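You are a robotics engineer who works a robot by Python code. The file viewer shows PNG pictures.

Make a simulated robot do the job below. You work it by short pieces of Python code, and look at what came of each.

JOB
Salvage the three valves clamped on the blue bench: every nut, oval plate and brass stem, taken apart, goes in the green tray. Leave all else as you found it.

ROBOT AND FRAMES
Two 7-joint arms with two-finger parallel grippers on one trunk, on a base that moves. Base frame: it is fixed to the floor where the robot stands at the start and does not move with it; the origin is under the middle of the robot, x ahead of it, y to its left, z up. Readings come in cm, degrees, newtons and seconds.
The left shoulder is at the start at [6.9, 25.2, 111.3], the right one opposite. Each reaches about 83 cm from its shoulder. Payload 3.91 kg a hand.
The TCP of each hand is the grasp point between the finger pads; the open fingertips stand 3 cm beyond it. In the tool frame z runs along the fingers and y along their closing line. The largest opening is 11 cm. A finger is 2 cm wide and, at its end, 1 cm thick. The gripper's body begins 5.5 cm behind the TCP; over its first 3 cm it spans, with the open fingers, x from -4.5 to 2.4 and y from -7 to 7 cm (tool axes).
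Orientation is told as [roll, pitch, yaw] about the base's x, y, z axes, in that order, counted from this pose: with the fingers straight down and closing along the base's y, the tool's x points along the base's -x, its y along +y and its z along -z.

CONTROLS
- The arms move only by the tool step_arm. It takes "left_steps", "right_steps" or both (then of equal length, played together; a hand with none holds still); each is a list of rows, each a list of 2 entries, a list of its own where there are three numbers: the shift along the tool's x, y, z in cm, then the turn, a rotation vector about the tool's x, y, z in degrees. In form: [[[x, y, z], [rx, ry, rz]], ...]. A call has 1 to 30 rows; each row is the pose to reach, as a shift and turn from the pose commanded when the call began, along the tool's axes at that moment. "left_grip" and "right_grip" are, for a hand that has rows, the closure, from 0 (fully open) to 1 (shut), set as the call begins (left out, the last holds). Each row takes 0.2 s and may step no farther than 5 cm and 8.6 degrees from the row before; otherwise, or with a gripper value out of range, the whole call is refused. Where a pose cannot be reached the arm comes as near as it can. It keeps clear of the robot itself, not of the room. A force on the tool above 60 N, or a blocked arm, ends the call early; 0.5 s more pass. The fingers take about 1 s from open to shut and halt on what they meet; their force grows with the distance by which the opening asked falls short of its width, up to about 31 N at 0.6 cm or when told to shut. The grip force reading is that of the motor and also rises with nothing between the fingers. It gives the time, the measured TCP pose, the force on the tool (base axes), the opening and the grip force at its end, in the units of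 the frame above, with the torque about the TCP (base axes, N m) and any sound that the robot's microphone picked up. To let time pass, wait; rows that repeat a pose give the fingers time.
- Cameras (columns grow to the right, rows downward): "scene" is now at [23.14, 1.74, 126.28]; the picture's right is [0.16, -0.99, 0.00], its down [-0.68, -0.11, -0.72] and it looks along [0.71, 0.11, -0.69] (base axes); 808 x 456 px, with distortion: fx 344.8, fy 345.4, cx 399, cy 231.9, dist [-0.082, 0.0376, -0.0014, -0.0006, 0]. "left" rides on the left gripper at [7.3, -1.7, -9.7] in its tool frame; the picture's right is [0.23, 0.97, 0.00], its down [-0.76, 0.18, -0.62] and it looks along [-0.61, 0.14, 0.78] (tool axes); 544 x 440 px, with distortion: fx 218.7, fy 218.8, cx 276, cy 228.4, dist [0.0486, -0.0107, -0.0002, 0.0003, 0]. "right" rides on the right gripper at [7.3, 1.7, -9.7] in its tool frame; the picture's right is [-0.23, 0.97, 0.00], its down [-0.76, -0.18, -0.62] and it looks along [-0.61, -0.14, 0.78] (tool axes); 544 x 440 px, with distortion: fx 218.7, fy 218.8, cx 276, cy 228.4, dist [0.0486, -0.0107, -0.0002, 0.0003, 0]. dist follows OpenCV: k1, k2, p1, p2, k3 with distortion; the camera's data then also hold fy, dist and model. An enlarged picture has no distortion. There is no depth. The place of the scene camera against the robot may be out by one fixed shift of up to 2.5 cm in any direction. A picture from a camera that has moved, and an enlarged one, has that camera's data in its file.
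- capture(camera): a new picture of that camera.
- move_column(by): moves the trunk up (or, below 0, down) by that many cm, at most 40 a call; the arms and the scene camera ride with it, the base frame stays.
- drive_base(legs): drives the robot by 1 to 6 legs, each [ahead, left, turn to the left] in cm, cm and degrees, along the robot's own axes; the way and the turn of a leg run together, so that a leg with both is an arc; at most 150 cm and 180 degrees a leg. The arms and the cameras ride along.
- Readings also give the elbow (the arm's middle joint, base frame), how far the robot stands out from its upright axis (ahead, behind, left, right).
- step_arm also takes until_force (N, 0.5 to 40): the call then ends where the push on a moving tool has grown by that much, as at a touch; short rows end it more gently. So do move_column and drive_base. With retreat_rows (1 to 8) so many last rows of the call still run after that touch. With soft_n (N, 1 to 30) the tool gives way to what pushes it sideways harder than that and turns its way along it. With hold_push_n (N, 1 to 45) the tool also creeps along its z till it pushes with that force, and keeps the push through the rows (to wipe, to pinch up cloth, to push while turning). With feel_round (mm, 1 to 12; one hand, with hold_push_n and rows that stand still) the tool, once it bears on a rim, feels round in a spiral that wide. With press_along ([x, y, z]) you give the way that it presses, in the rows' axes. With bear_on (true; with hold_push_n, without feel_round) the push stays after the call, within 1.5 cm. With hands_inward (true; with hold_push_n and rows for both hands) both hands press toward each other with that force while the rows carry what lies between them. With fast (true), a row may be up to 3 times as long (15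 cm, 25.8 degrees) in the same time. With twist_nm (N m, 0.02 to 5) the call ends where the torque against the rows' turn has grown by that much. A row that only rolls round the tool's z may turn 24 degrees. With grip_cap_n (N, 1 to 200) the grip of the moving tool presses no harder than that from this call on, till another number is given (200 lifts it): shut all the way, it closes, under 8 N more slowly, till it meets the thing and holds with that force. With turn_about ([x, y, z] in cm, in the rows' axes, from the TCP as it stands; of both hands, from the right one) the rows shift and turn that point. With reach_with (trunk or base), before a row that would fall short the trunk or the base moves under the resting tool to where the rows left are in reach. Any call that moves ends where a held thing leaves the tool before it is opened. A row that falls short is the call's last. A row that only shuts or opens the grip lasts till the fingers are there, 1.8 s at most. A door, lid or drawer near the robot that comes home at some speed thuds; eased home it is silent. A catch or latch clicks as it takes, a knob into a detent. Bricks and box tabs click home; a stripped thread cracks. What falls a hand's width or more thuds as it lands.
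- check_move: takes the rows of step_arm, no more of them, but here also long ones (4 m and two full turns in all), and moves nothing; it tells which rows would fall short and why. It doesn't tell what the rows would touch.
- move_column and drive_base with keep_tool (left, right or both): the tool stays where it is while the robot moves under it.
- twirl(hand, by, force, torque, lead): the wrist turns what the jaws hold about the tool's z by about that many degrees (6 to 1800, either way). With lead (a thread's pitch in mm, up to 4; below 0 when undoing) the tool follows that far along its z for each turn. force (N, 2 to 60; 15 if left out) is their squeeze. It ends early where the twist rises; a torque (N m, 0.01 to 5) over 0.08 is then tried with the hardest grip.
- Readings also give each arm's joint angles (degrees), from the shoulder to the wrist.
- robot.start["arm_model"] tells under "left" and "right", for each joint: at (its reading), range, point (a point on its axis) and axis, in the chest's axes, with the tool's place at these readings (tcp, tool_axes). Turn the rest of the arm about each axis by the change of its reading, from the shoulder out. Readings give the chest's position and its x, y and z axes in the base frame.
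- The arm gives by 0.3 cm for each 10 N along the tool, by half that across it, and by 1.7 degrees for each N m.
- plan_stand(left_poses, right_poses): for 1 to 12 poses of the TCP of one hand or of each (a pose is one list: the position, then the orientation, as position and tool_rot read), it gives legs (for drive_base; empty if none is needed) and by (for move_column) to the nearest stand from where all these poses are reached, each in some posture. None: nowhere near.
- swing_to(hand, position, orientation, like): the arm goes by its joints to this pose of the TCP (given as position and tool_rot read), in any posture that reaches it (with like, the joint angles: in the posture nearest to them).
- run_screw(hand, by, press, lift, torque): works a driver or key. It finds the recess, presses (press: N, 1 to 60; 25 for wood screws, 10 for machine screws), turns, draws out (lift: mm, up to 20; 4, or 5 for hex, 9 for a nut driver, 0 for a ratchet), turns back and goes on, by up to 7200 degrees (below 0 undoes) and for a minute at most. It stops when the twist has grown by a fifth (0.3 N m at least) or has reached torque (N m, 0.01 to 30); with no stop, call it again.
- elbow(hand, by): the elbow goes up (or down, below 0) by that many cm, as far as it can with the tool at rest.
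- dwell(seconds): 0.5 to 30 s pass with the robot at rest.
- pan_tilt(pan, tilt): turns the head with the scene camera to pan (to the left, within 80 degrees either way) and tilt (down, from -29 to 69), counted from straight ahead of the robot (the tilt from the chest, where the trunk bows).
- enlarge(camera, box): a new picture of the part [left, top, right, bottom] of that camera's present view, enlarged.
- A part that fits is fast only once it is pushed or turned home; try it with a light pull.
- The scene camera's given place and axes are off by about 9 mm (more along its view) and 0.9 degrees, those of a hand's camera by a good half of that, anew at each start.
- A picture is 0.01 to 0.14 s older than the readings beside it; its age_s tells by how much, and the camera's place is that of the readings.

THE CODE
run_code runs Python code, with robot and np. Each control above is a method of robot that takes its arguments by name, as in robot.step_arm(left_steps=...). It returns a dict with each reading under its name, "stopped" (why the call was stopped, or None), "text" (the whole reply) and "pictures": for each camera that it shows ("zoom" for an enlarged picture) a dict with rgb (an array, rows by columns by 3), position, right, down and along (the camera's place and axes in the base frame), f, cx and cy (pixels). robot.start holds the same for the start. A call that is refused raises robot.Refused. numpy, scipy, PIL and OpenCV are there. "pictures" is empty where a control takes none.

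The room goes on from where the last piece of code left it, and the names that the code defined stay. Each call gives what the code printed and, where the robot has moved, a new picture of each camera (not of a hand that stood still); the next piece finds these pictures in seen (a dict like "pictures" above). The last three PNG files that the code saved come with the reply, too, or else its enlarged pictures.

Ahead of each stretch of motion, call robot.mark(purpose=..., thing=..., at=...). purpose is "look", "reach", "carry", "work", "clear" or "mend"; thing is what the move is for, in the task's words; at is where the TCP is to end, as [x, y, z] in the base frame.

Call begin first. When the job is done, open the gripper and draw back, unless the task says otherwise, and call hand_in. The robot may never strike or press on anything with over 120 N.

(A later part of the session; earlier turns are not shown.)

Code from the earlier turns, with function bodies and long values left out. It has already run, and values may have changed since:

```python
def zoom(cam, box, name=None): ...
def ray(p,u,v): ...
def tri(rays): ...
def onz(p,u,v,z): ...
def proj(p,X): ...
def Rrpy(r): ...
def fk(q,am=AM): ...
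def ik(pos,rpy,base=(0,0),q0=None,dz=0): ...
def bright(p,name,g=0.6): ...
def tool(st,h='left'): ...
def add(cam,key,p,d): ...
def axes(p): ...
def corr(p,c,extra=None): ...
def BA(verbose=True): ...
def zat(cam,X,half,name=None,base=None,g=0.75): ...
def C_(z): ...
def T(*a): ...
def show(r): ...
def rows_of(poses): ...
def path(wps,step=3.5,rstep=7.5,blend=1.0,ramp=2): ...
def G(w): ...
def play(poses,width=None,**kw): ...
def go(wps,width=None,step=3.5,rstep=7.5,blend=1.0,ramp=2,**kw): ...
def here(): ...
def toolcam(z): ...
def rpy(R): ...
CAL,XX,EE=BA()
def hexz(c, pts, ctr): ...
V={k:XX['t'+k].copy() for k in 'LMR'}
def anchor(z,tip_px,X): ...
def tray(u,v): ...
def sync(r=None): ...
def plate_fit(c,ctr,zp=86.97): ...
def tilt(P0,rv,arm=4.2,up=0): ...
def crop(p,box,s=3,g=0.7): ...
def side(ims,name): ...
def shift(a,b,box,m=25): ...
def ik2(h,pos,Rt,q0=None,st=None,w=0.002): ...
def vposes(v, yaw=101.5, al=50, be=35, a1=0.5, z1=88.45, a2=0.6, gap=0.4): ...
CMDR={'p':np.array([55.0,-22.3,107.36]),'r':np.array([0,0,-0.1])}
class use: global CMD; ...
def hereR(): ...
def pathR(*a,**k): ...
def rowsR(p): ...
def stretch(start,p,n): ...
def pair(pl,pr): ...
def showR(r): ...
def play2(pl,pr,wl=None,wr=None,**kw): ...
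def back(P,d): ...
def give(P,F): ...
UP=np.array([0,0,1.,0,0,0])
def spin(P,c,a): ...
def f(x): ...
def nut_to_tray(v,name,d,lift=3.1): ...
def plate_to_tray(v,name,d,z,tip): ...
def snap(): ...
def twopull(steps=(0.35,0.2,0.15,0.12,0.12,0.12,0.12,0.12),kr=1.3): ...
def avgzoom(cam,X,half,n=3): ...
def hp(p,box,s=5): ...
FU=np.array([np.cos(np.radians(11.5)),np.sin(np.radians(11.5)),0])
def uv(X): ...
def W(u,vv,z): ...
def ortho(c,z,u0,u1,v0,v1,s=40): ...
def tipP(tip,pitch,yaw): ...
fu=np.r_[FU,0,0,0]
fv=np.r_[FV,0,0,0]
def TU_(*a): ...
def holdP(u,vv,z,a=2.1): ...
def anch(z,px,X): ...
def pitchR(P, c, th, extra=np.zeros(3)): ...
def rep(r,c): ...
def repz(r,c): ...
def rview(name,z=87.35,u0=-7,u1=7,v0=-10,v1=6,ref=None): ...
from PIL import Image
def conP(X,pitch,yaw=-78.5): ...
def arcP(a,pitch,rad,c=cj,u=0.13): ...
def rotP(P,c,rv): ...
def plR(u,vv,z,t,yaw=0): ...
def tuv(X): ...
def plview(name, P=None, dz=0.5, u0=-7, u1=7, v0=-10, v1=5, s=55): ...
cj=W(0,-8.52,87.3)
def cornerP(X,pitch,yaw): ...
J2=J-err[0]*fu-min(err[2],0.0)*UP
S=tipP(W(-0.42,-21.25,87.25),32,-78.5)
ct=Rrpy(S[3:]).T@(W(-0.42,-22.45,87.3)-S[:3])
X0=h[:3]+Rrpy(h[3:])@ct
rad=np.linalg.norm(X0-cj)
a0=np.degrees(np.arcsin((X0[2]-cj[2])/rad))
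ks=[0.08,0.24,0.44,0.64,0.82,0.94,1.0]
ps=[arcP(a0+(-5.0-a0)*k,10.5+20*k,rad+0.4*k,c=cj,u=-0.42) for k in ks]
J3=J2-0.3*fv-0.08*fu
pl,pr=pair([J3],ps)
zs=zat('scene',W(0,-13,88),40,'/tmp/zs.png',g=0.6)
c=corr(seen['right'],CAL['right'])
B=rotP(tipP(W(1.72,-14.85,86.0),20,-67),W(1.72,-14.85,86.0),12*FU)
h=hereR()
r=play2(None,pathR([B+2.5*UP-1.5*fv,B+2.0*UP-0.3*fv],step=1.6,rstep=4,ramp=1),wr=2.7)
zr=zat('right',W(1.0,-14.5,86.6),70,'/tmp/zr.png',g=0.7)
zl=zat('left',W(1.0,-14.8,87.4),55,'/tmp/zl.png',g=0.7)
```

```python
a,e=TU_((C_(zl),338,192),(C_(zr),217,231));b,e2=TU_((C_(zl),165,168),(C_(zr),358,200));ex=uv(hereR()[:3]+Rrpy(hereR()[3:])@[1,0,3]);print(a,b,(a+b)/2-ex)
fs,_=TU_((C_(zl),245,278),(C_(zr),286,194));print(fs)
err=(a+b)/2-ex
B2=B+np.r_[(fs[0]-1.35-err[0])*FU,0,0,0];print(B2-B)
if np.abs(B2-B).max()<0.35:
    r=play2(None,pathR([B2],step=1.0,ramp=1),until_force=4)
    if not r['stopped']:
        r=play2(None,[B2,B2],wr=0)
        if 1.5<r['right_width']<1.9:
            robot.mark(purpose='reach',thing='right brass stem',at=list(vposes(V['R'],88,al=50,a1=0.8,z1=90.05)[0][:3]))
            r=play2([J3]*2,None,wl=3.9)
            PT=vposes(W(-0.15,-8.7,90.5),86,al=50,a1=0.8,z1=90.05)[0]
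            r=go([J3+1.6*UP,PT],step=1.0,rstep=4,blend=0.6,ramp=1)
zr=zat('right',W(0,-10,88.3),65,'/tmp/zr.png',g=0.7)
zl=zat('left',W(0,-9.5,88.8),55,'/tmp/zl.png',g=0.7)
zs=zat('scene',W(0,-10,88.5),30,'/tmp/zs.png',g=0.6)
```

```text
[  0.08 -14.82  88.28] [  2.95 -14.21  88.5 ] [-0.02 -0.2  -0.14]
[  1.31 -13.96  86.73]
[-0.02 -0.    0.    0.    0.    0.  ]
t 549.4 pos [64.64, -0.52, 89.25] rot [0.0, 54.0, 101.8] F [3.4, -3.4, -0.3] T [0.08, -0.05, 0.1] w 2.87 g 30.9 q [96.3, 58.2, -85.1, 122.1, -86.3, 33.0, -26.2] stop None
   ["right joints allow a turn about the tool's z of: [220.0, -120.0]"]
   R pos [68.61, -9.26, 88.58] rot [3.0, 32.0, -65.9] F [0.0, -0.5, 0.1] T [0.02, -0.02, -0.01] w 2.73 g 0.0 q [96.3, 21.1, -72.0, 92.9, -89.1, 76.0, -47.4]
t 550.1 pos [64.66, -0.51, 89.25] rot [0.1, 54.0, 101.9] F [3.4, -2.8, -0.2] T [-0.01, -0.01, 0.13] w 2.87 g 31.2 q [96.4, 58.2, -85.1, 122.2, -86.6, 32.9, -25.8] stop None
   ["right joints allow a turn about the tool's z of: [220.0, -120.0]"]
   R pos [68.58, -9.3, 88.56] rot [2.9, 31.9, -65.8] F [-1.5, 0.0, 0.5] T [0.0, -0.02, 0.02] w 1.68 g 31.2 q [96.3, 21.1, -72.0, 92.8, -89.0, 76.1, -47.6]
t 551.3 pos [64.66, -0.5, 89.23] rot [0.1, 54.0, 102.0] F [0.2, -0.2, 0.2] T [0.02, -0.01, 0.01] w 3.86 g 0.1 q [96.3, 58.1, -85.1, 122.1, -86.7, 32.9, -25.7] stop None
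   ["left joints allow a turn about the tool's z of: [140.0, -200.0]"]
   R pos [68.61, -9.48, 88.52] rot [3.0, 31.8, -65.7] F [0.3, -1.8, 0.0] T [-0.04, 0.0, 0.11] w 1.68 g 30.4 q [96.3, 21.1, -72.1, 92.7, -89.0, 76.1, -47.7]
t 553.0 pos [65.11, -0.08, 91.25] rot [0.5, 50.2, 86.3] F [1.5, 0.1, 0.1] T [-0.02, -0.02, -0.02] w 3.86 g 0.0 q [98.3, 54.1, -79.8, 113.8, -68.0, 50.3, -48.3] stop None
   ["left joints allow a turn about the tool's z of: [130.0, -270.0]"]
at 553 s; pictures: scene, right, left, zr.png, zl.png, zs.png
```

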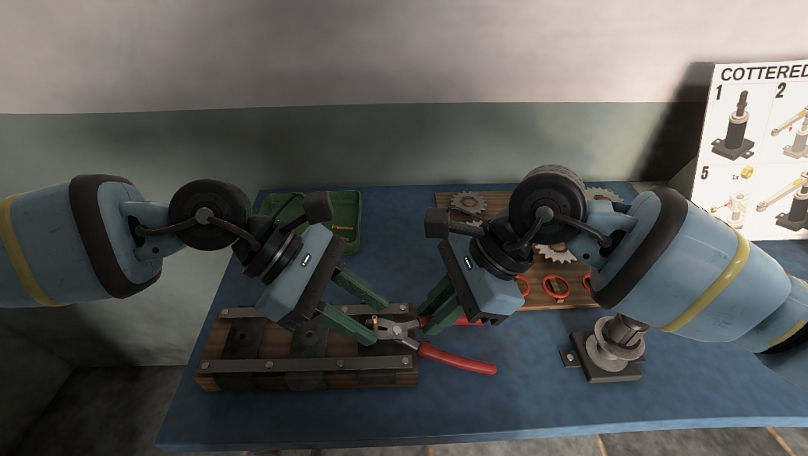

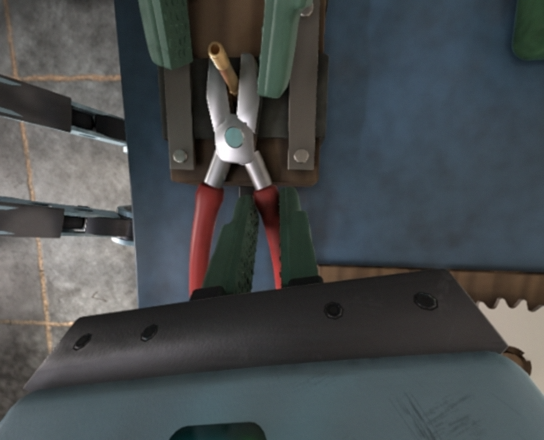

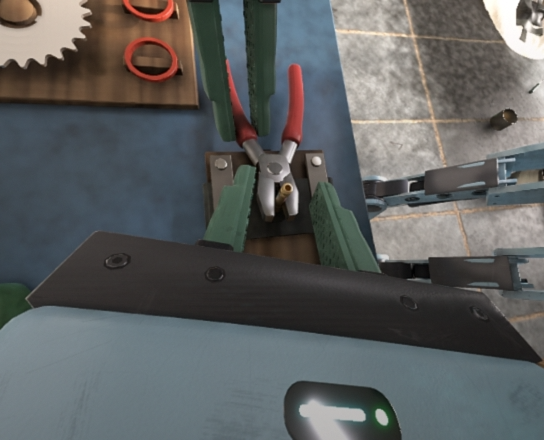

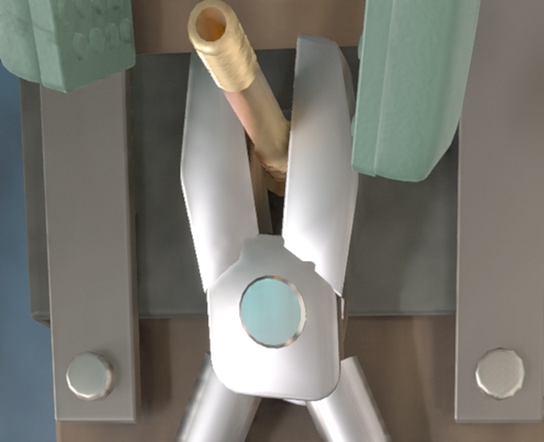

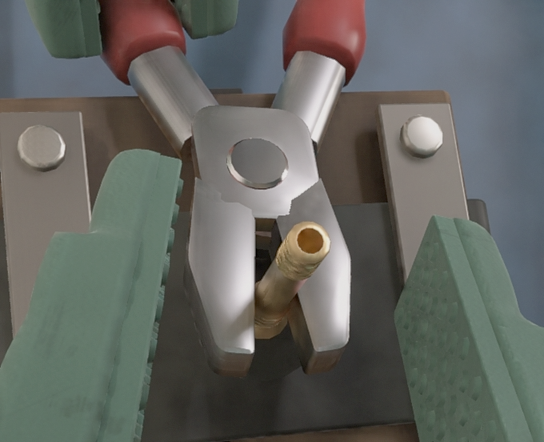

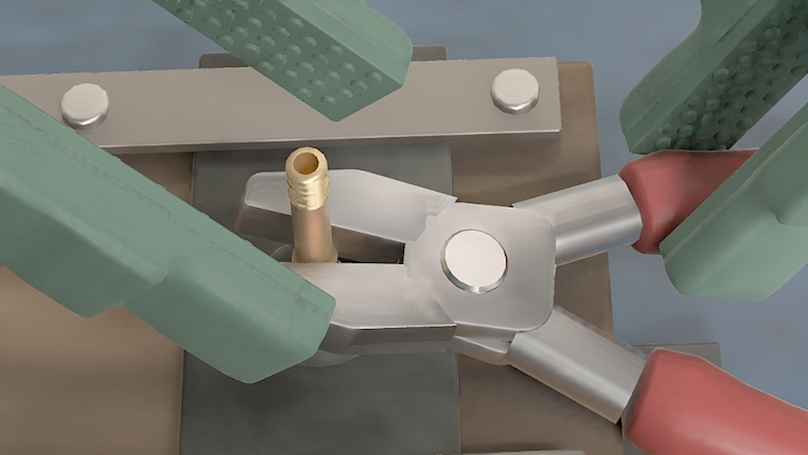

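```python
X,e=T((C_(zl),310,241),(C_(zs),306,163));print(uv(X),e)
pv,e=TU_((C_(zl),257,161),(C_(zs),474,259),(C_(zr),272,312));print(pv,e)
PL=vposes(X,86,al=50,a1=0.8,z1=X[2]-0.45)[0];print(PL-here())
r=play2([PL,PL],None,wl=0)
if 0.3<r['left_width']<0.8:
    PV=W(pv[0],pv[1]+0.11,pv[2]-0.5)
    HR=dict(P=rotP(rotP(B2,PV,-12*FU),PV,[0,0,2.0]),piv=PV,t=0.0)
    robot.mark(purpose='work',thing='draw the right brass stem out of the rubber',at=list((PL+3*UP)[:3]))
    p0=uv(PV)
    r=play2(None,pathR([plR(p0[0],p0[1]-0.5,p0[2]+0.2,-10,-2),plR(p0[0],p0[1]-2.6,p0[2]+0.8,-5,-2)],step=0.8,rstep=3,blend=0.3,ramp=1),until_force=6)
    if not r['stopped']:
        r=play([PL+0.2*UP,PL+0.6*UP,PL+1.1*UP,PL+1.7*UP+0.1*fv,PL+2.3*UP+0.4*fv,PL+2.8*UP+0.9*fv+0.2*fu],until_force=9)
zs=zat('scene',W(0,-11,89),36,'/tmp/zs.png',g=0.6)
zr=zat('right',W(0,-13,88.3),100,'/tmp/zr.png',g=0.7)
```

```text
[-0.1  -8.47 90.56] [0.02 0.02]
[ -0.16 -11.17  87.57] [0.03 0.04 0.06]
[0.01 0.24 0.06 0.   0.   0.  ]
t 553.6 pos [65.15, 0.23, 91.37] rot [0.3, 50.3, 86.2] F [1.4, 0.0, 0.3] T [0.0, -0.01, -0.01] w 0.45 g 31.3 q [98.2, 54.4, -79.7, 113.9, -67.8, 50.4, -48.6] stop None
   ["left joints allow a turn about the tool's z of: [120.0, -270.0]"]
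   R pos [68.61, -9.47, 88.52] rot [3.1, 31.9, -65.6] F [-0.2, -1.8, -0.1] T [-0.01, -0.03, 0.09] w 1.68 g 31.3 q [96.3, 21.1, -72.1, 92.7, -89.1, 76.1, -47.8]
t 555.3 pos [65.13, 0.23, 91.35] rot [0.3, 50.3, 86.2] F [1.1, -1.6, 0.0] T [-0.04, -0.03, 0.01] w 0.47 g 30.9 q [98.2, 54.4, -79.7, 113.9, -67.8, 50.3, -48.6] stop None
   ["right joints allow a turn about the tool's z of: [210.0, -120.0]"]
   R pos [68.89, -11.62, 90.16] rot [1.6, 24.6, -66.5] F [0.0, 0.3, -2.8] T [0.01, -0.01, 0.0] w 1.68 g 30.9 q [100.5, 22.1, -73.5, 94.3, -89.9, 81.7, -44.6]
t 557.2 pos [65.14, 1.28, 94.09] rot [0.3, 50.3, 86.3] F [0.3, -0.2, 0.6] T [0.01, 0.01, -0.01] w 0.47 g 31.1 q [100.4, 56.1, -77.4, 114.9, -65.3, 53.4, -47.5] stop None
   ["left joints allow a turn about the tool's z of: [130.0, -270.0]"]
at 557 s; pictures: scene, right, left, zs.png, zr.png
```

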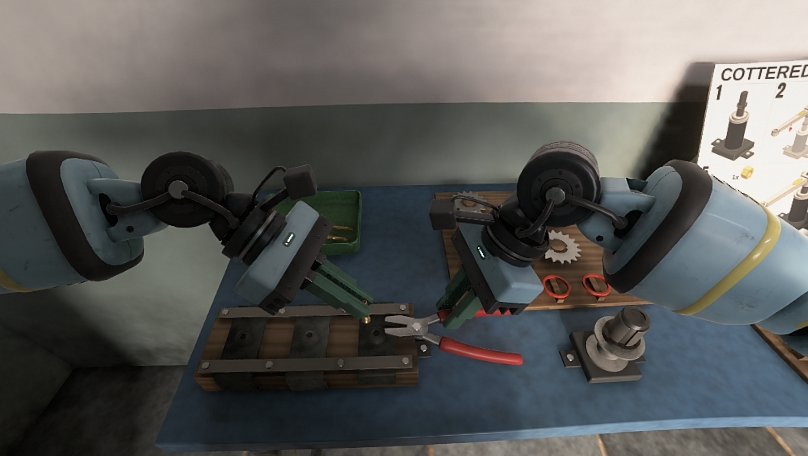

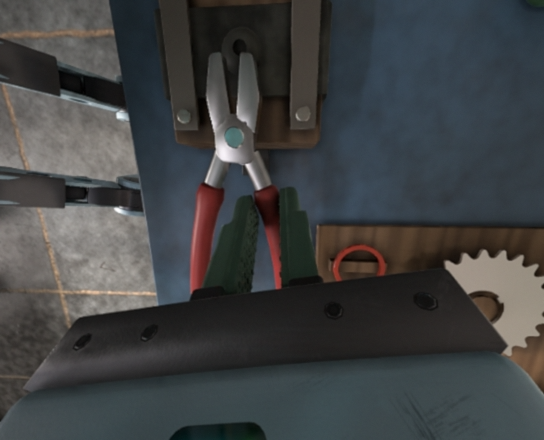

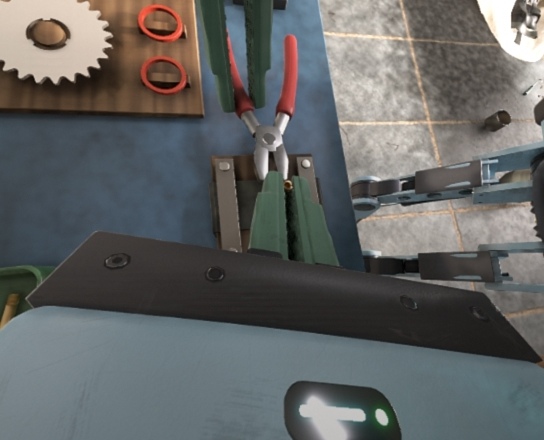

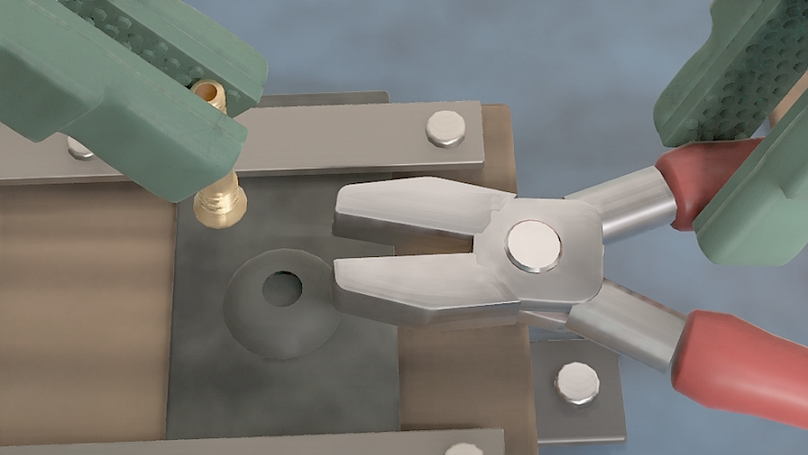

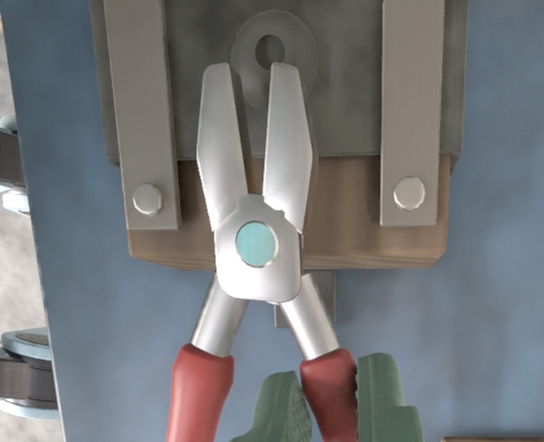

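```python
pv,e=TU_((C_(zs),534,245),(C_(zr),257,244));print(pv,e,'planned',p0[0],p0[1]-2.6,p0[2]+0.8+0.5)
n1,_=TU_((C_(zs),334,260),(C_(zr),229,64));n2,_=TU_((C_(zs),334,211),(C_(zr),272,64));print(n1,n2)
for pit,yw in [(-12,92),(-12,85),(-8,92),(-5,100)]:
    D=tipP(np.r_[tray(1.3,-6.85)[:2],83.65],pit,yw)
    wl=[tipP([70.5,5.5,93.5],32,88),D+7*UP+np.r_[-3.5,1.5,0,0,8,0],D+2.8*UP]
    pl,pr=pair(path(wl,step=2.6,blend=3),pathR([plR(0.5,-13.6,89.3,0,-2),plR(3,-12,89.6,0,-3)],step=1.0))
    txt=robot.check_move(left_steps=rows_of(pl+[D]),right_steps=rowsR(pr+[pr[-1]]))['text'];print(len(pl),txt[:200])
    if txt.startswith('every'): break
if txt.startswith('every'):
    robot.mark(purpose='carry',thing='right brass stem to the green tray',at=list(D[:3]))
    r=play2(pl,pr)
    zt=zat('scene',np.r_[tray(0,-4)[:2],84],35,'/tmp/zt.png',g=0.6)
```

```text
[ -0.29 -13.63  88.53] [0.08 0.08] planned -0.1648352544867868 -13.655590370235059 88.37480380574881
[-0.67 -9.72 88.81] [ 0.37 -9.75 88.86]
14 every row is in reach
t 560.5 pos [89.98, 8.62, 89.41] rot [0.1, -11.8, 92.1] F [0.8, -0.5, -0.5] T [0.04, -0.03, -0.01] w 0.47 g 31.0 q [116.9, 2.7, -98.9, 23.4, -93.3, 89.6, -66.8] stop None
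   ["left joints allow a turn about the tool's z of: [100.0, -250.0]", "right joints allow a turn about the tool's z of: [210.0, -120.0]"]
   R pos [71.66, -9.27, 92.27] rot [0.3, 20.0, -68.0] F [-0.7, 0.2, -2.2] T [0.03, -0.05, 0.0] w 1.68 g 31.1 q [105.7, 14.6, -74.5, 84.2, -89.8, 86.3, -44.6]
at 560 s; pictures: scene, right, left, zt.png
```

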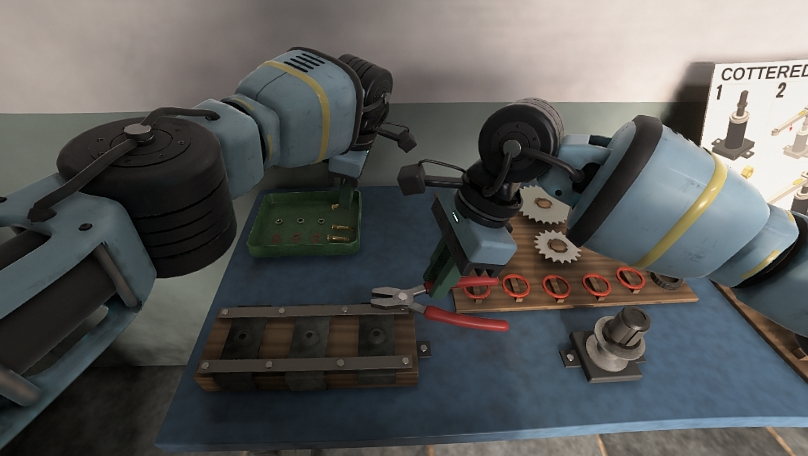

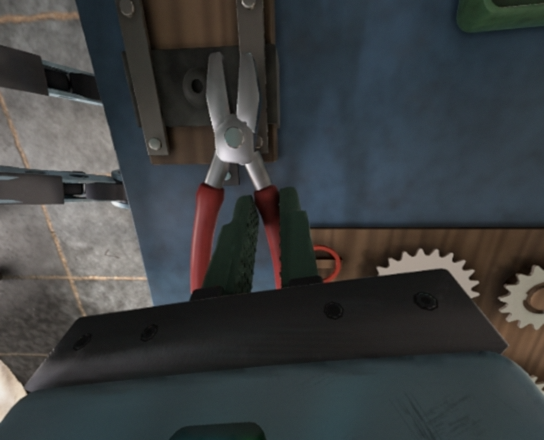

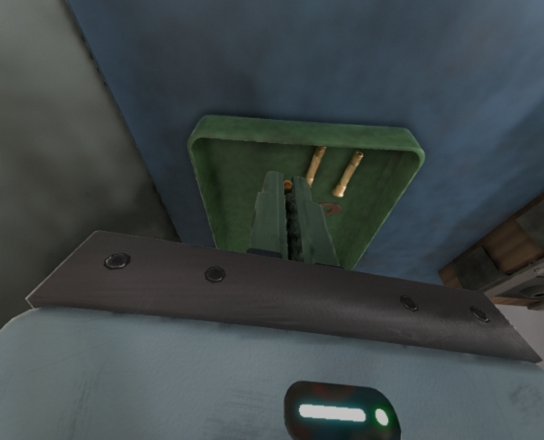

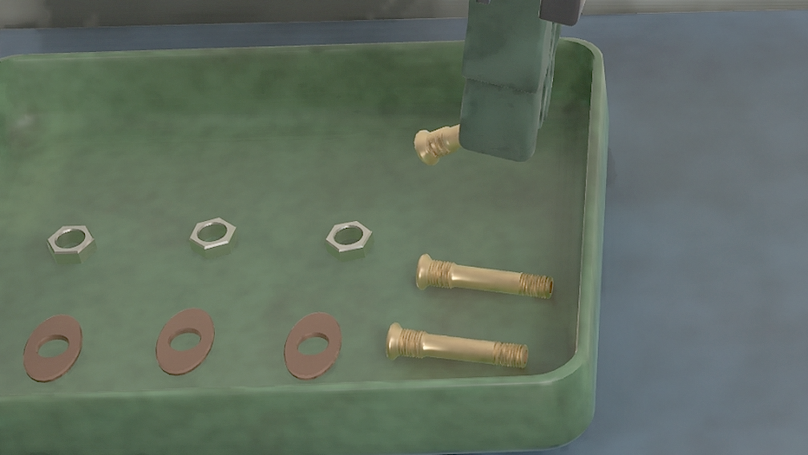

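```python
r=go([D],step=0.7)
LH=np.r_[66,33,99,0,25,92]
robot.mark(purpose='clear',thing='right brass stem in the green tray',at=list(LH[:3]))
r=play2([D,D],None,wl=1.6)
wl=[back(D,3)+1.5*UP,D+8*UP+np.r_[-4,5,0,0,10,0],LH]
wr=[plR(4,-11,89.5,0,-3),plR(7.5,-6,89.2,0,-4),plR(11.3,2.6,88.0,0.3,-4.3)]
pl=path(wl,step=3.3,blend=3);pr=pathR(wr,step=2.2,blend=3)
pr=[hereR()]*(len(pl)-len(pr))+pr
txt=robot.check_move(left_steps=rows_of(pl),right_steps=rowsR(pr))['text'];print(len(pl),txt)
if txt.startswith('every'):
    robot.mark(purpose='carry',thing='pliers back to their place (left hand draws back)',at=list(plR(11.3,2.6,82.9,0,-4.3)[:3]))
    r=play2(pl,pr)
zt=zat('scene',np.r_[tray(0,0)[:2],83],45,'/tmp/zt.png',g=0.6)
zs=zat('scene',W(9,-2,88),55,'/tmp/zs.png',g=0.6)
rview('/tmp/rv.png',z=88.1,u0=2,u1=16,v0=-11,v1=8)
print(robot.check_move(right_steps=rowsR([plR(11.3,2.6,82.85,0,-4.3),plR(11.3,2.6,82.85,0,-17.2)]))['text'])
```

```text
t 562.1 pos [89.96, 8.6, 86.72] rot [0.0, -11.8, 92.1] F [0.0, 0.1, 1.2] T [0.0, 0.02, -0.02] w 0.47 g 30.8 q [114.3, 0.6, -99.2, 18.9, -93.6, 87.2, -68.7] stop None
   ["left joints allow a turn about the tool's z of: [100.0, -250.0]"]
t 562.9 pos [89.92, 8.66, 86.59] rot [0.0, -11.8, 92.1] F [0.6, 0.1, 0.4] T [-0.02, 0.0, -0.02] w 1.55 g 0.0 q [114.2, 0.6, -99.3, 18.8, -93.7, 87.1, -68.7] stop None
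   ["left joints allow a turn about the tool's z of: [100.0, -250.0]"]
   R pos [71.65, -9.28, 92.27] rot [0.3, 20.0, -68.0] F [-0.2, -0.2, -2.4] T [0.03, -0.01, 0.0] w 1.68 g 30.9 q [105.7, 14.7, -74.4, 84.2, -89.8, 86.3, -44.6]
15 right hand would fall short: row 14, 15 (row 14: the arm would meet the robot's body; short by 1.3 cm and 0.0 degrees; no clear posture reaches the last pose from here; it does with the base 7.1 cm ahead and 7.1 to the left; with reach_with the robot looks for a place from which the rows are in reach)
right hand would fall short: row 1, 2 (row 1: the arm would meet the other arm; short by 8.4 cm and 0.0 degrees; another posture of the arm reaches the last pose; with reach_with the robot looks for a place from which the rows are in reach)
at 563 s; pictures: scene, left, zt.png, zs.png, rv.png
```

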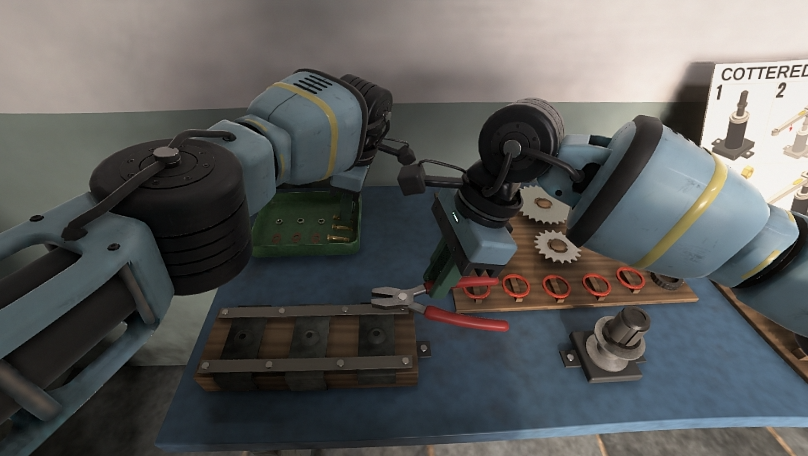

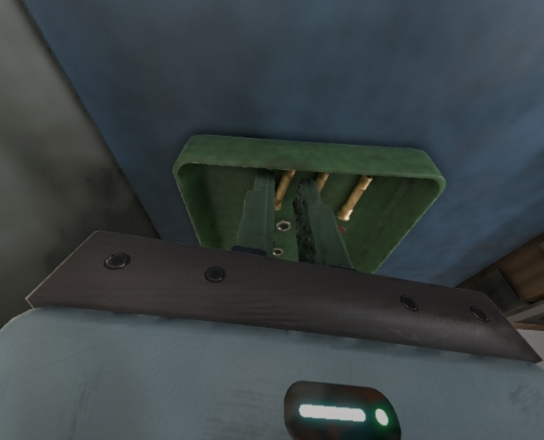

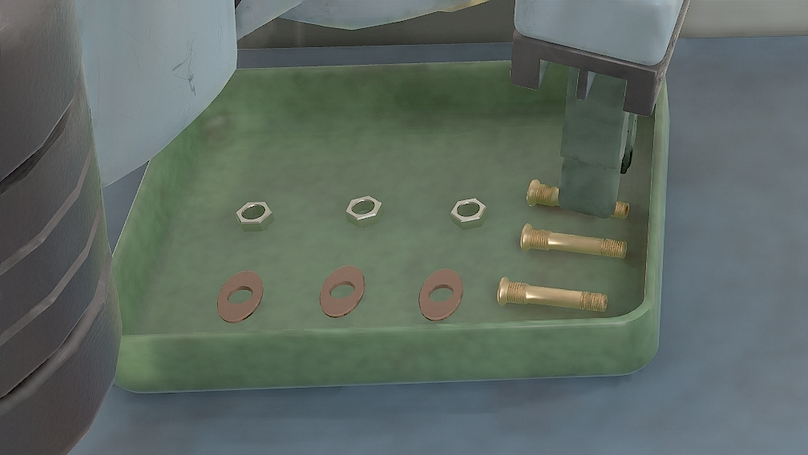

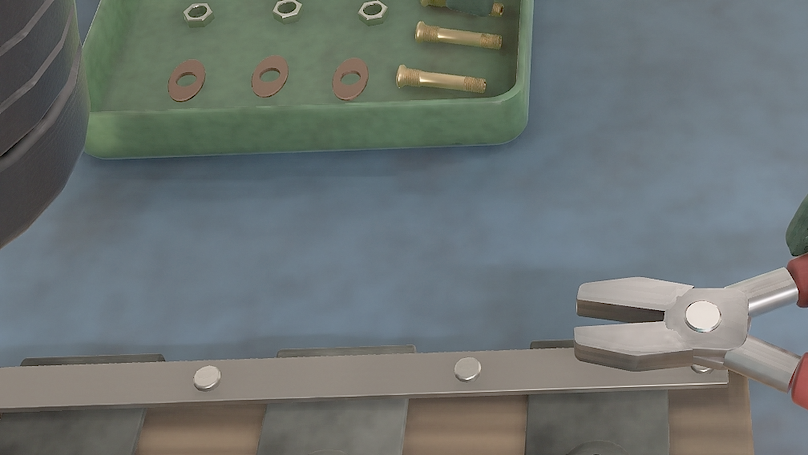

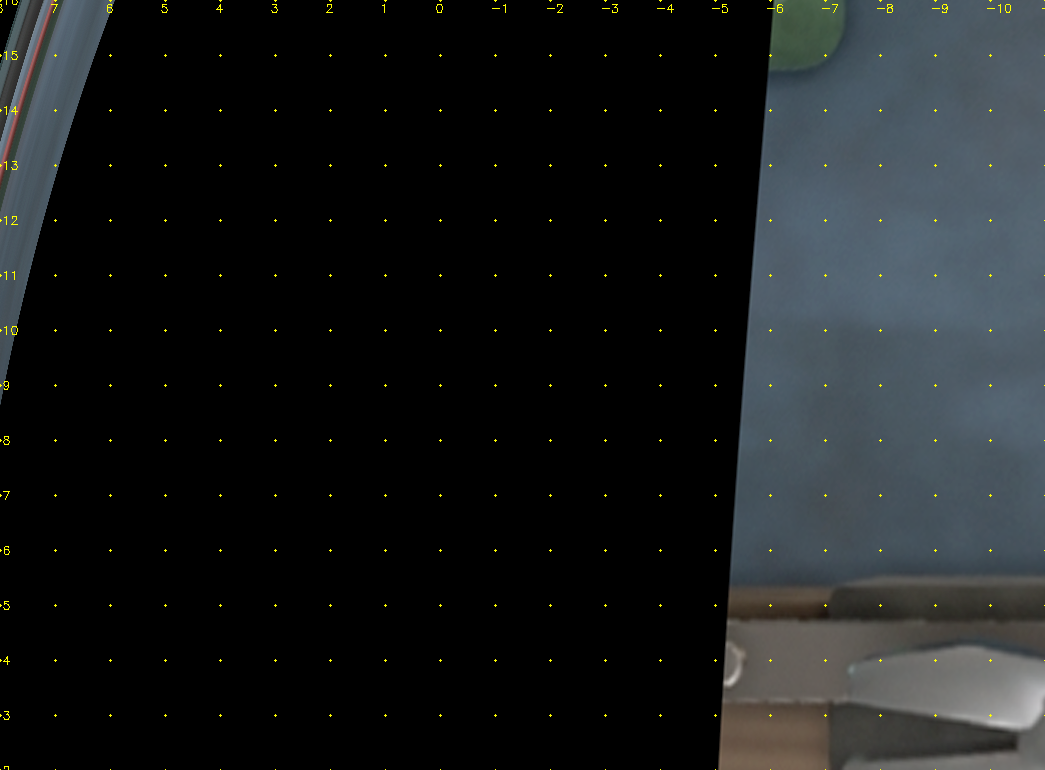

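```python
wr=[plR(4,-11,89.5,0,-3),plR(7.5,-7.5,89.3,0,-4),plR(9.8,-4.5,89.0,0.3,-4.3)]
pl=path(wl,step=3.3,blend=3);pr=pathR(wr,step=1.6,blend=3)
pr=[hereR()]*(len(pl)-len(pr))+pr
txt=robot.check_move(left_steps=rows_of(pl),right_steps=rowsR(pr))['text'];print(len(pl),txt)
if txt.startswith('every'):
    robot.mark(purpose='carry',thing='pliers back to their place (left hand draws back)',at=list(plR(11.3,2.6,82.9,0,-4.3)[:3]))
    r=play2(pl,pr)
for vv in (2.6,1.5,0.5):
    print(vv,robot.check_move(right_steps=rowsR([plR(11.3,vv,88,0,-4.3),plR(11.3,vv,82.85,0,-4.3),plR(11.3,vv,82.85,0,-17.2)]))['text'])
print(robot.plan_stand(right_poses=[list(p) for p in [plR(11.3,2.6,89,0,-4.3),plR(11.3,2.6,82.85,0,-4.3),plR(11.3,2.6,82.85,0,-17.2)]])['text'])
print(r['text'])
zt=zat('scene',np.r_[tray(0,0)[:2],83],45,'/tmp/zt.png',g=0.6)
```

```text
15 every row is in reach
t 566.3 pos [66.0, 32.97, 98.89] rot [-0.1, 25.0, 91.9] F [0.0, 0.1, -0.1] T [0.04, 0.01, 0.01] w 1.55 g 0.1 q [117.8, 80.2, -82.3, 96.1, -65.6, 89.2, -70.9] stop None
   ["left joints allow a turn about the tool's z of: [100.0, -240.0]", "right joints allow a turn about the tool's z of: [220.0, -110.0]"]
   R pos [76.74, -0.56, 91.69] rot [0.0, 19.6, -69.4] F [0.3, 0.6, -2.6] T [0.0, -0.07, -0.02] w 1.68 g 31.2 q [108.8, -5.3, -75.7, 52.9, -90.8, 84.7, -54.5]
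2.6 right hand would fall short: row 1, 2, 3 (row 1: the arm would meet the robot's body; short by 2.3 cm and 0.0 degrees; another posture of the arm reaches the last pose; with reach_with the robot looks for a place from which the rows are in reach)
1.5 right hand would fall short: row 1, 2 (row 1: the arm would meet the robot's body; short by 1.3 cm and 0.0 degrees; another posture of the arm reaches the last pose; with reach_with the robot looks for a place from which the rows are in reach)
0.5 right hand would fall short: row 1, 2 (row 1: the arm would meet the robot's body; short by 0.5 cm and 0.0 degrees; another posture of the arm reaches the last pose; with reach_with the robot looks for a place from which the rows are in reach)
legs: [[0.0, 0.0, 30.0]]
by: 0.0
time_s: 566.3
left_position: [66.0, 32.97, 98.89]
left_tool_rot: [-0.1, 25.0, 91.9]
left_contact_force: [0.0, 0.1, -0.1]
left_wrist_torque: [0.04, 0.01, 0.01]
left_width: 1.55
left_grasp_force: 0.1
left_joint angles: [117.8, 80.2, -82.3, 96.1, -65.6, 89.2, -70.9]
left_elbow: [35.6, 46.37, 112.46]
right_position: [76.74, -0.56, 91.69]
right_tool_rot: [0.0, 19.6, -69.4]
right_contact_force: [0.3, 0.6, -2.6]
right_wrist_torque: [0.0, -0.07, -0.02]
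right_width: 1.68
right_grasp_force: 31.2
right_joint angles: [108.8, -5.3, -75.7, 52.9, -90.8, 84.7, -54.5]
right_elbow: [59.62, -30.18, 107.12]
left joints allow a turn about the tool's z of: [100.0, -240.0]
right joints allow a turn about the tool's z of: [220.0, -110.0]
trunk travel left (down, up): [-38.1, 13.3]
robot x, y, heading: [20.26, -11.0, -0.1]
stands out: [64.3, 29.7, 63.5, 31.2]
chest position: [25.18, -11.05, 112.83]
chest axes: [[0.8805, -0.0014, -0.4741], [0.0014, 1.0, -0.0002], [0.4741, -0.0005, 0.8805]]
head pan, tilt: [9.1, 43.7]
at 566 s; pictures: scene, right, left, zt.png
```

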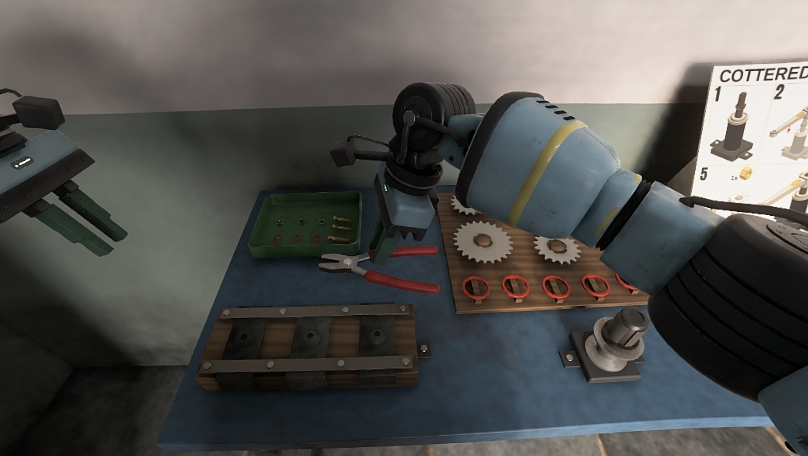

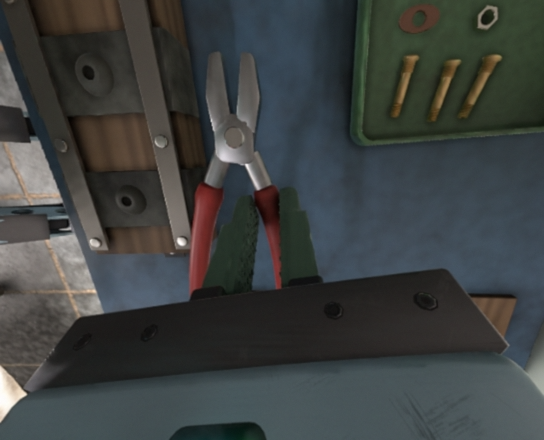

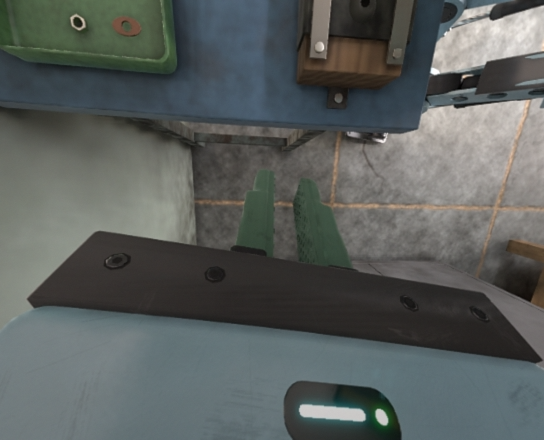

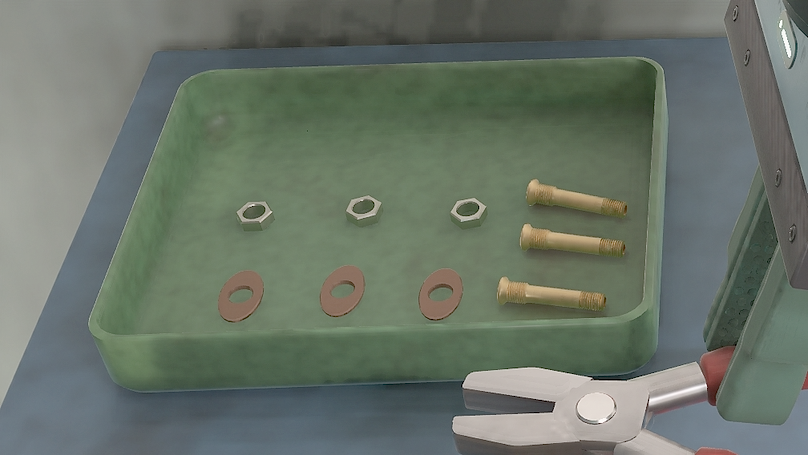

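```python
c=corr(seen['left'],CAL['left'])
for px in [(345,262),(420,262),(455,270),(500,295),(540,320),(508,243),(195,200),(290,148)]: print(px,np.round(onz(c,*px,0)))
z=zoom('left',[300,150,544,380]);bright(z,'/tmp/zl.png',0.7)
print({k:robot.start[k] for k in robot.start if k in ('stands out','left_elbow','left_position','robot x, y, heading')})
Image.fromarray(robot.start['pictures']['scene']['rgb']).save('/tmp/s0.png')
Image.fromarray(robot.start['pictures']['left']['rgb']).save('/tmp/l0.png')
```

```text
(345, 262) [ 9. 67.  0.]
(420, 262) [-34.  58.   0.]
(455, 270) [-57.  59.   0.]
(500, 295) [-92.  68.   0.]
(540, 320) [-127.   79.    0.]
(508, 243) [-80.  37.   0.]
(195, 200) [94. 51.  0.]
(290, 148) [54. 16.  0.]
{'left_position': [48.89, 24.42, 110.76], 'left_elbow': [32.28, 46.72, 116.18], 'robot x, y, heading': [0.13, -0.31, 0.2], 'stands out': [53.9, 29.9, 54.1, 46.0]}
at 566 s; pictures: zl.png, s0.png, l0.png
```

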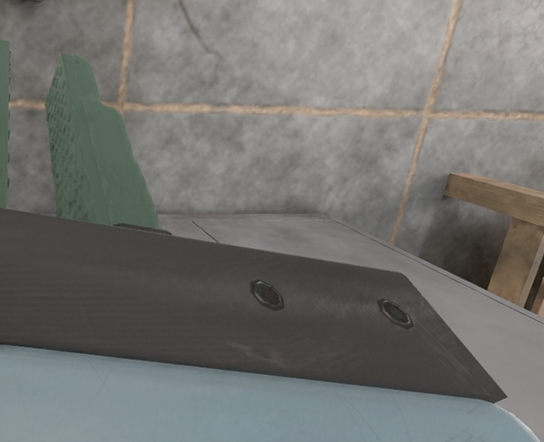

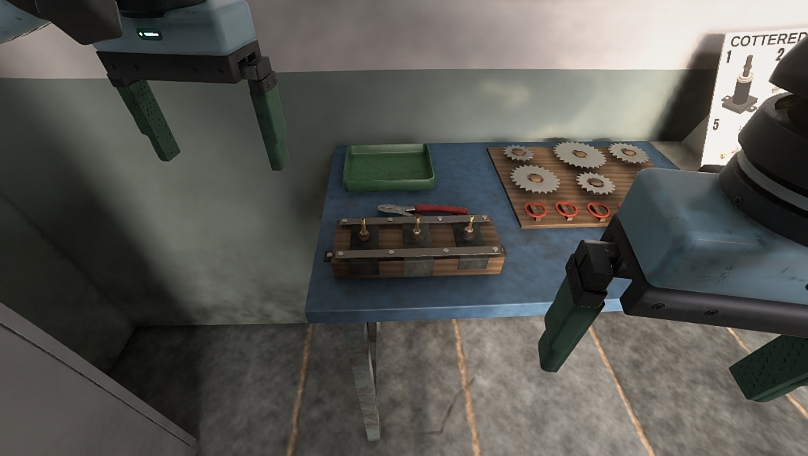

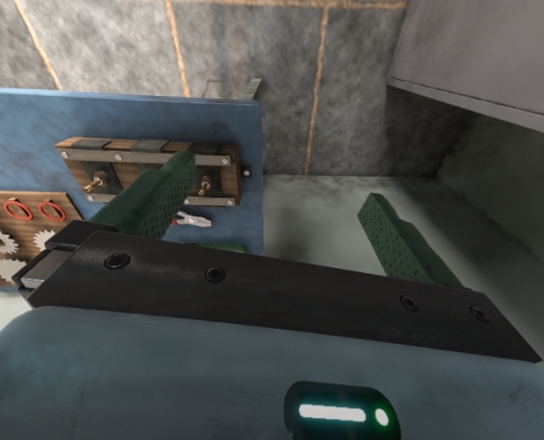

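```python
print(np.round(onz(corr(robot.start['pictures']['scene'],CAL['scene']),198,442,0)),np.round(onz(corr(robot.start['pictures']['left'],CAL['left']),388,84,0)),np.round(onz(corr(robot.start['pictures']['left'],CAL['left']),408,2,0)))
for uu,vv in [(10.9,1.0),(10.9,0.3),(11.2,0.0)]:
    print(uu,vv,robot.check_move(right_steps=rowsR([plR(uu,-3,86,0,-4.3),plR(uu,vv,83.3,0,-4.3),plR(uu,vv,82.85,0,-4.3),plR(uu,vv,82.85,0,-17.2)]))['text'][:160])
```

```text
[44. 74.  0.] [43. 74.  0.] [19. 68.  0.]
10.9 1.0 right hand would fall short: row 2, 3 (row 2: the arm would meet the robot's body; short by 1.1 cm and 0.0 degrees; another posture of the arm reaches the last 
10.9 0.3 right hand would fall short: row 3 (row 3: the arm would meet the robot's body; short by 0.5 cm and 0.0 degrees; another posture of the arm reaches the last pos
11.2 0.0 right hand would fall short: row 2, 3 (row 2: the arm would meet the robot's body; short by 0.4 cm and 0.0 degrees; another posture of the arm reaches the last
at 566 s; pictures: scene
```

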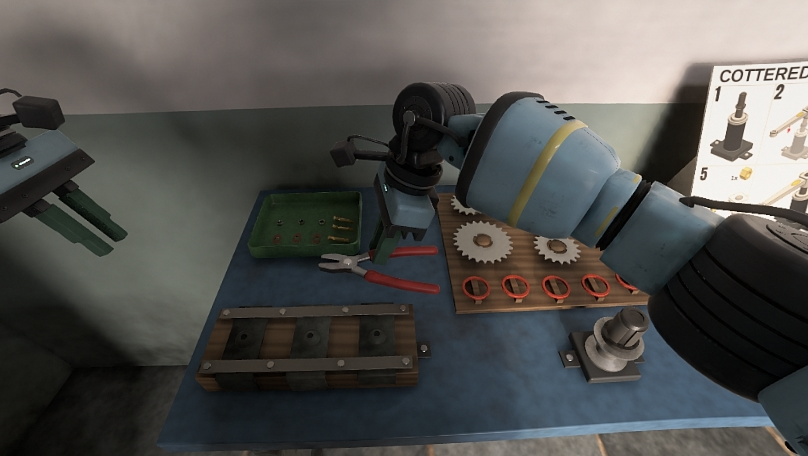

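```python
robot.mark(purpose='carry',thing='pliers back to their place',at=list(plR(11.3,2.6,82.9,0,-4.3)[:3]))
r=robot.drive_base(legs=[[0,5,0]]);show(r);showR(r);print(r['robot x, y, heading'])
sync(r);CMDR['p']=np.array(r['right_position'],float);CMDR['r']=np.array(r['right_tool_rot'],float)
print(robot.check_move(right_steps=rowsR([plR(11.3,2.6,88,0,-4.3),plR(11.3,2.6,82.85,0,-4.3),plR(11.3,2.6,82.85,0,-17.2)]))['text'])
sc=corr(robot.capture(camera='scene')['pictures']['scene'],CAL['scene'])
zs=zat('scene',W(9,-4,88),55,'/tmp/zs.png',g=0.6)
Image.fromarray(ortho(C_(zs),89.0,2,18,-15,6,42)).save('/tmp/sv.png')
print(uv(hereR()[:3]-plR(0,0,0,0.3,-4.3)[:3]+W(0,0,0)))
```

```text
t 567.7 pos [66.0, 37.87, 98.91] rot [0.0, 24.9, 91.9] F [-0.5, -0.2, -0.2] T [-0.04, 0.01, 0.03] w 1.55 g 0.0 q [117.8, 80.2, -82.3, 96.0, -65.7, 89.2, -70.8] stop None
   R pos [76.7, 4.32, 91.75] rot [0.0, 19.6, -69.4] F [-0.5, 0.3, -2.2] T [0.02, -0.05, -0.01] w 1.68 g 31.4 q [108.8, -5.2, -75.7, 53.0, -90.8, 84.7, -54.4]
[20.23, -5.99, -0.1]
every row is in reach
[10.75  0.3  89.17]
at 568 s; pictures: scene, right, left, zs.png, sv.png
```

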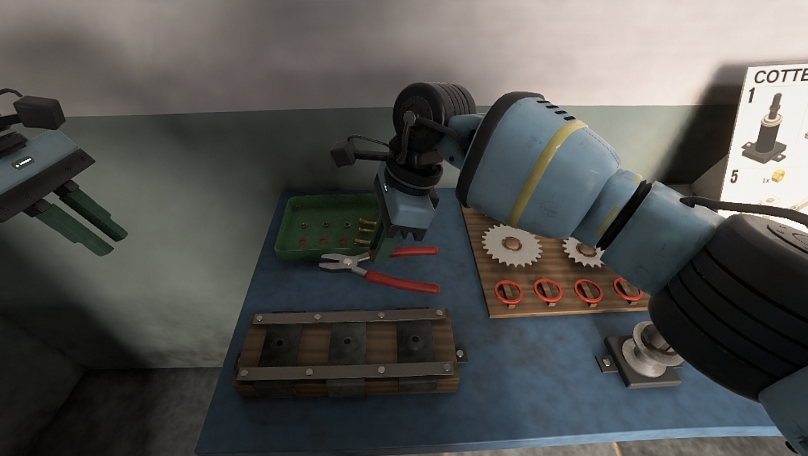

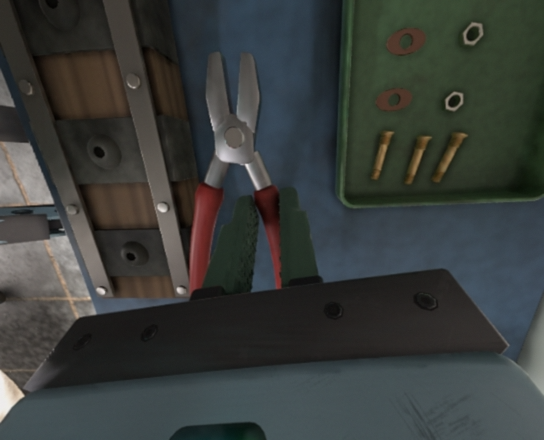

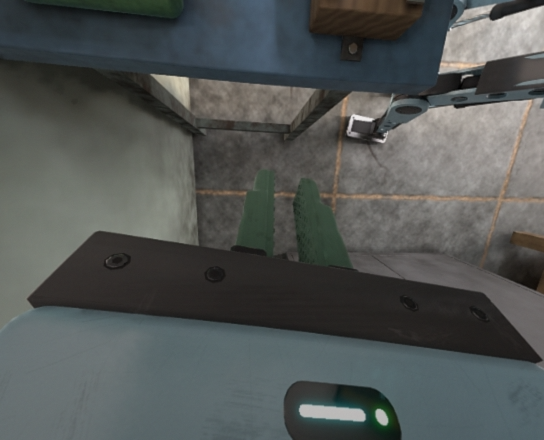

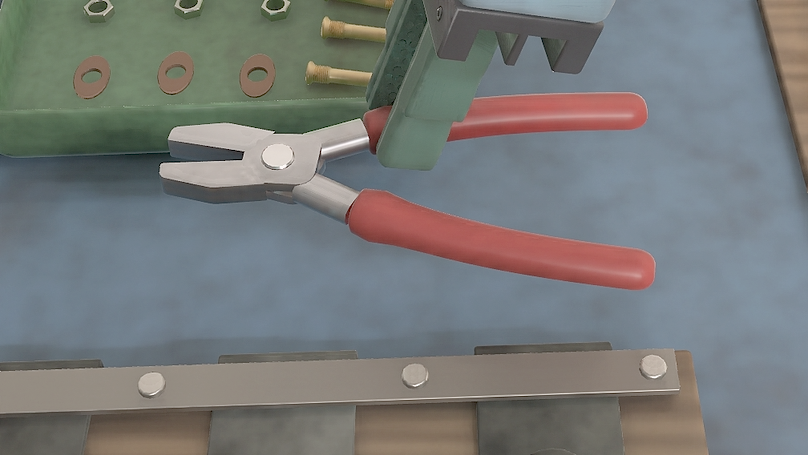

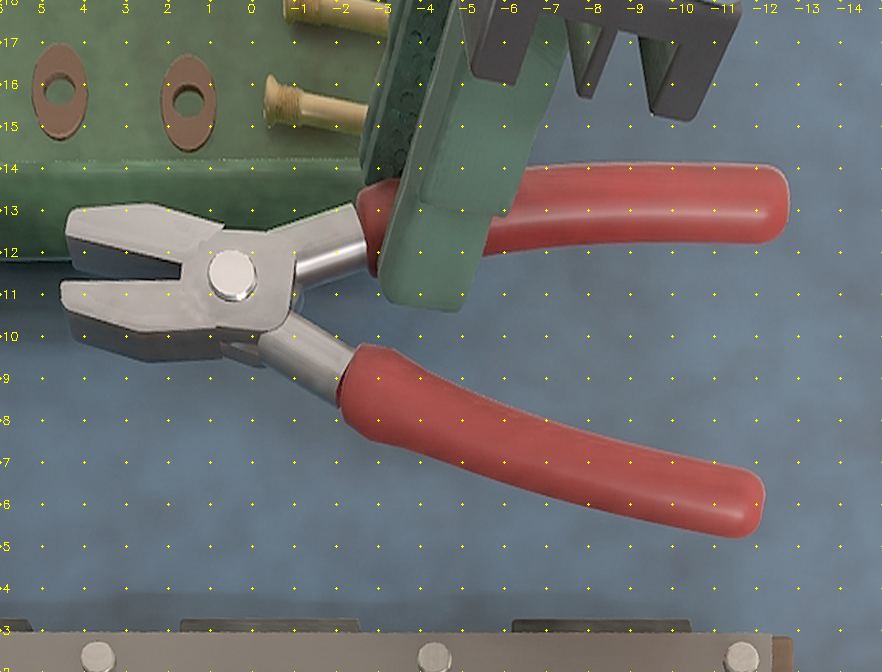

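```python
b=uv(onz(C_(zs),415,375,86.75));print('bolt',b)
if abs(b[0]-3.8)<0.45:
    r=play2(None,pathR([plR(11.5,1.8,87.6,0.3,-4.3),plR(11.45,2.6,84.0,0.3,-4.3)],step=1.5,blend=1.2))
    r=play2(None,pathR([plR(11.4,2.6,82.72,0.3,-4.3)],step=0.3,ramp=1),until_force=3)
    print(uv(hereR()[:3]-plR(0,0,0,0.3,-4.3)[:3]+W(0,0,0)))
zs=zat('scene',W(9,-2,83),50,'/tmp/zs.png',g=0.6)
```

```text
bolt [ 3.77 -4.26 86.75]
t 569.5 pos [66.01, 37.85, 98.92] rot [0.0, 24.9, 91.9] F [-0.1, -0.3, 0.6] T [0.0, 0.0, 0.01] w 1.55 g 0.1 q [117.9, 80.1, -82.3, 96.0, -65.7, 89.2, -70.8] stop None
   ["right joints allow a turn about the tool's z of: [230.0, -110.0]"]
   R pos [76.99, 6.77, 86.51] rot [0.0, 19.6, -69.4] F [1.4, 0.3, -2.0] T [0.04, -0.01, 0.02] w 1.68 g 31.3 q [105.3, -11.5, -77.9, 42.5, -92.6, 80.1, -59.6]
t 571.4 pos [66.0, 37.85, 98.92] rot [0.0, 24.9, 91.9] F [0.5, 0.1, 0.7] T [-0.01, -0.02, 0.01] w 1.55 g 0.1 q [117.8, 80.2, -82.3, 96.0, -65.7, 89.2, -70.8] stop stopped in row 6 (right hand): the force on the tool changed by as much as was asked; the commanded pose now lies on the row's line, as far along as the tool got
   ["right joints allow a turn about the tool's z of: [230.0, -110.0]", "stopped in row 6 (right hand): the force on the tool changed by as much as was asked; the commanded pose now lies on the row's line, as far along as the tool got"]
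   R pos [76.95, 6.65, 85.61] rot [0.0, 19.5, -69.4] F [0.6, 0.2, -2.5] T [0.02, -0.03, 0.01] w 1.68 g 31.4 q [104.4, -11.7, -78.3, 42.1, -92.9, 79.3, -59.9]
[11.45  2.53 83.03]
at 571 s; pictures: scene, right, zs.png
```

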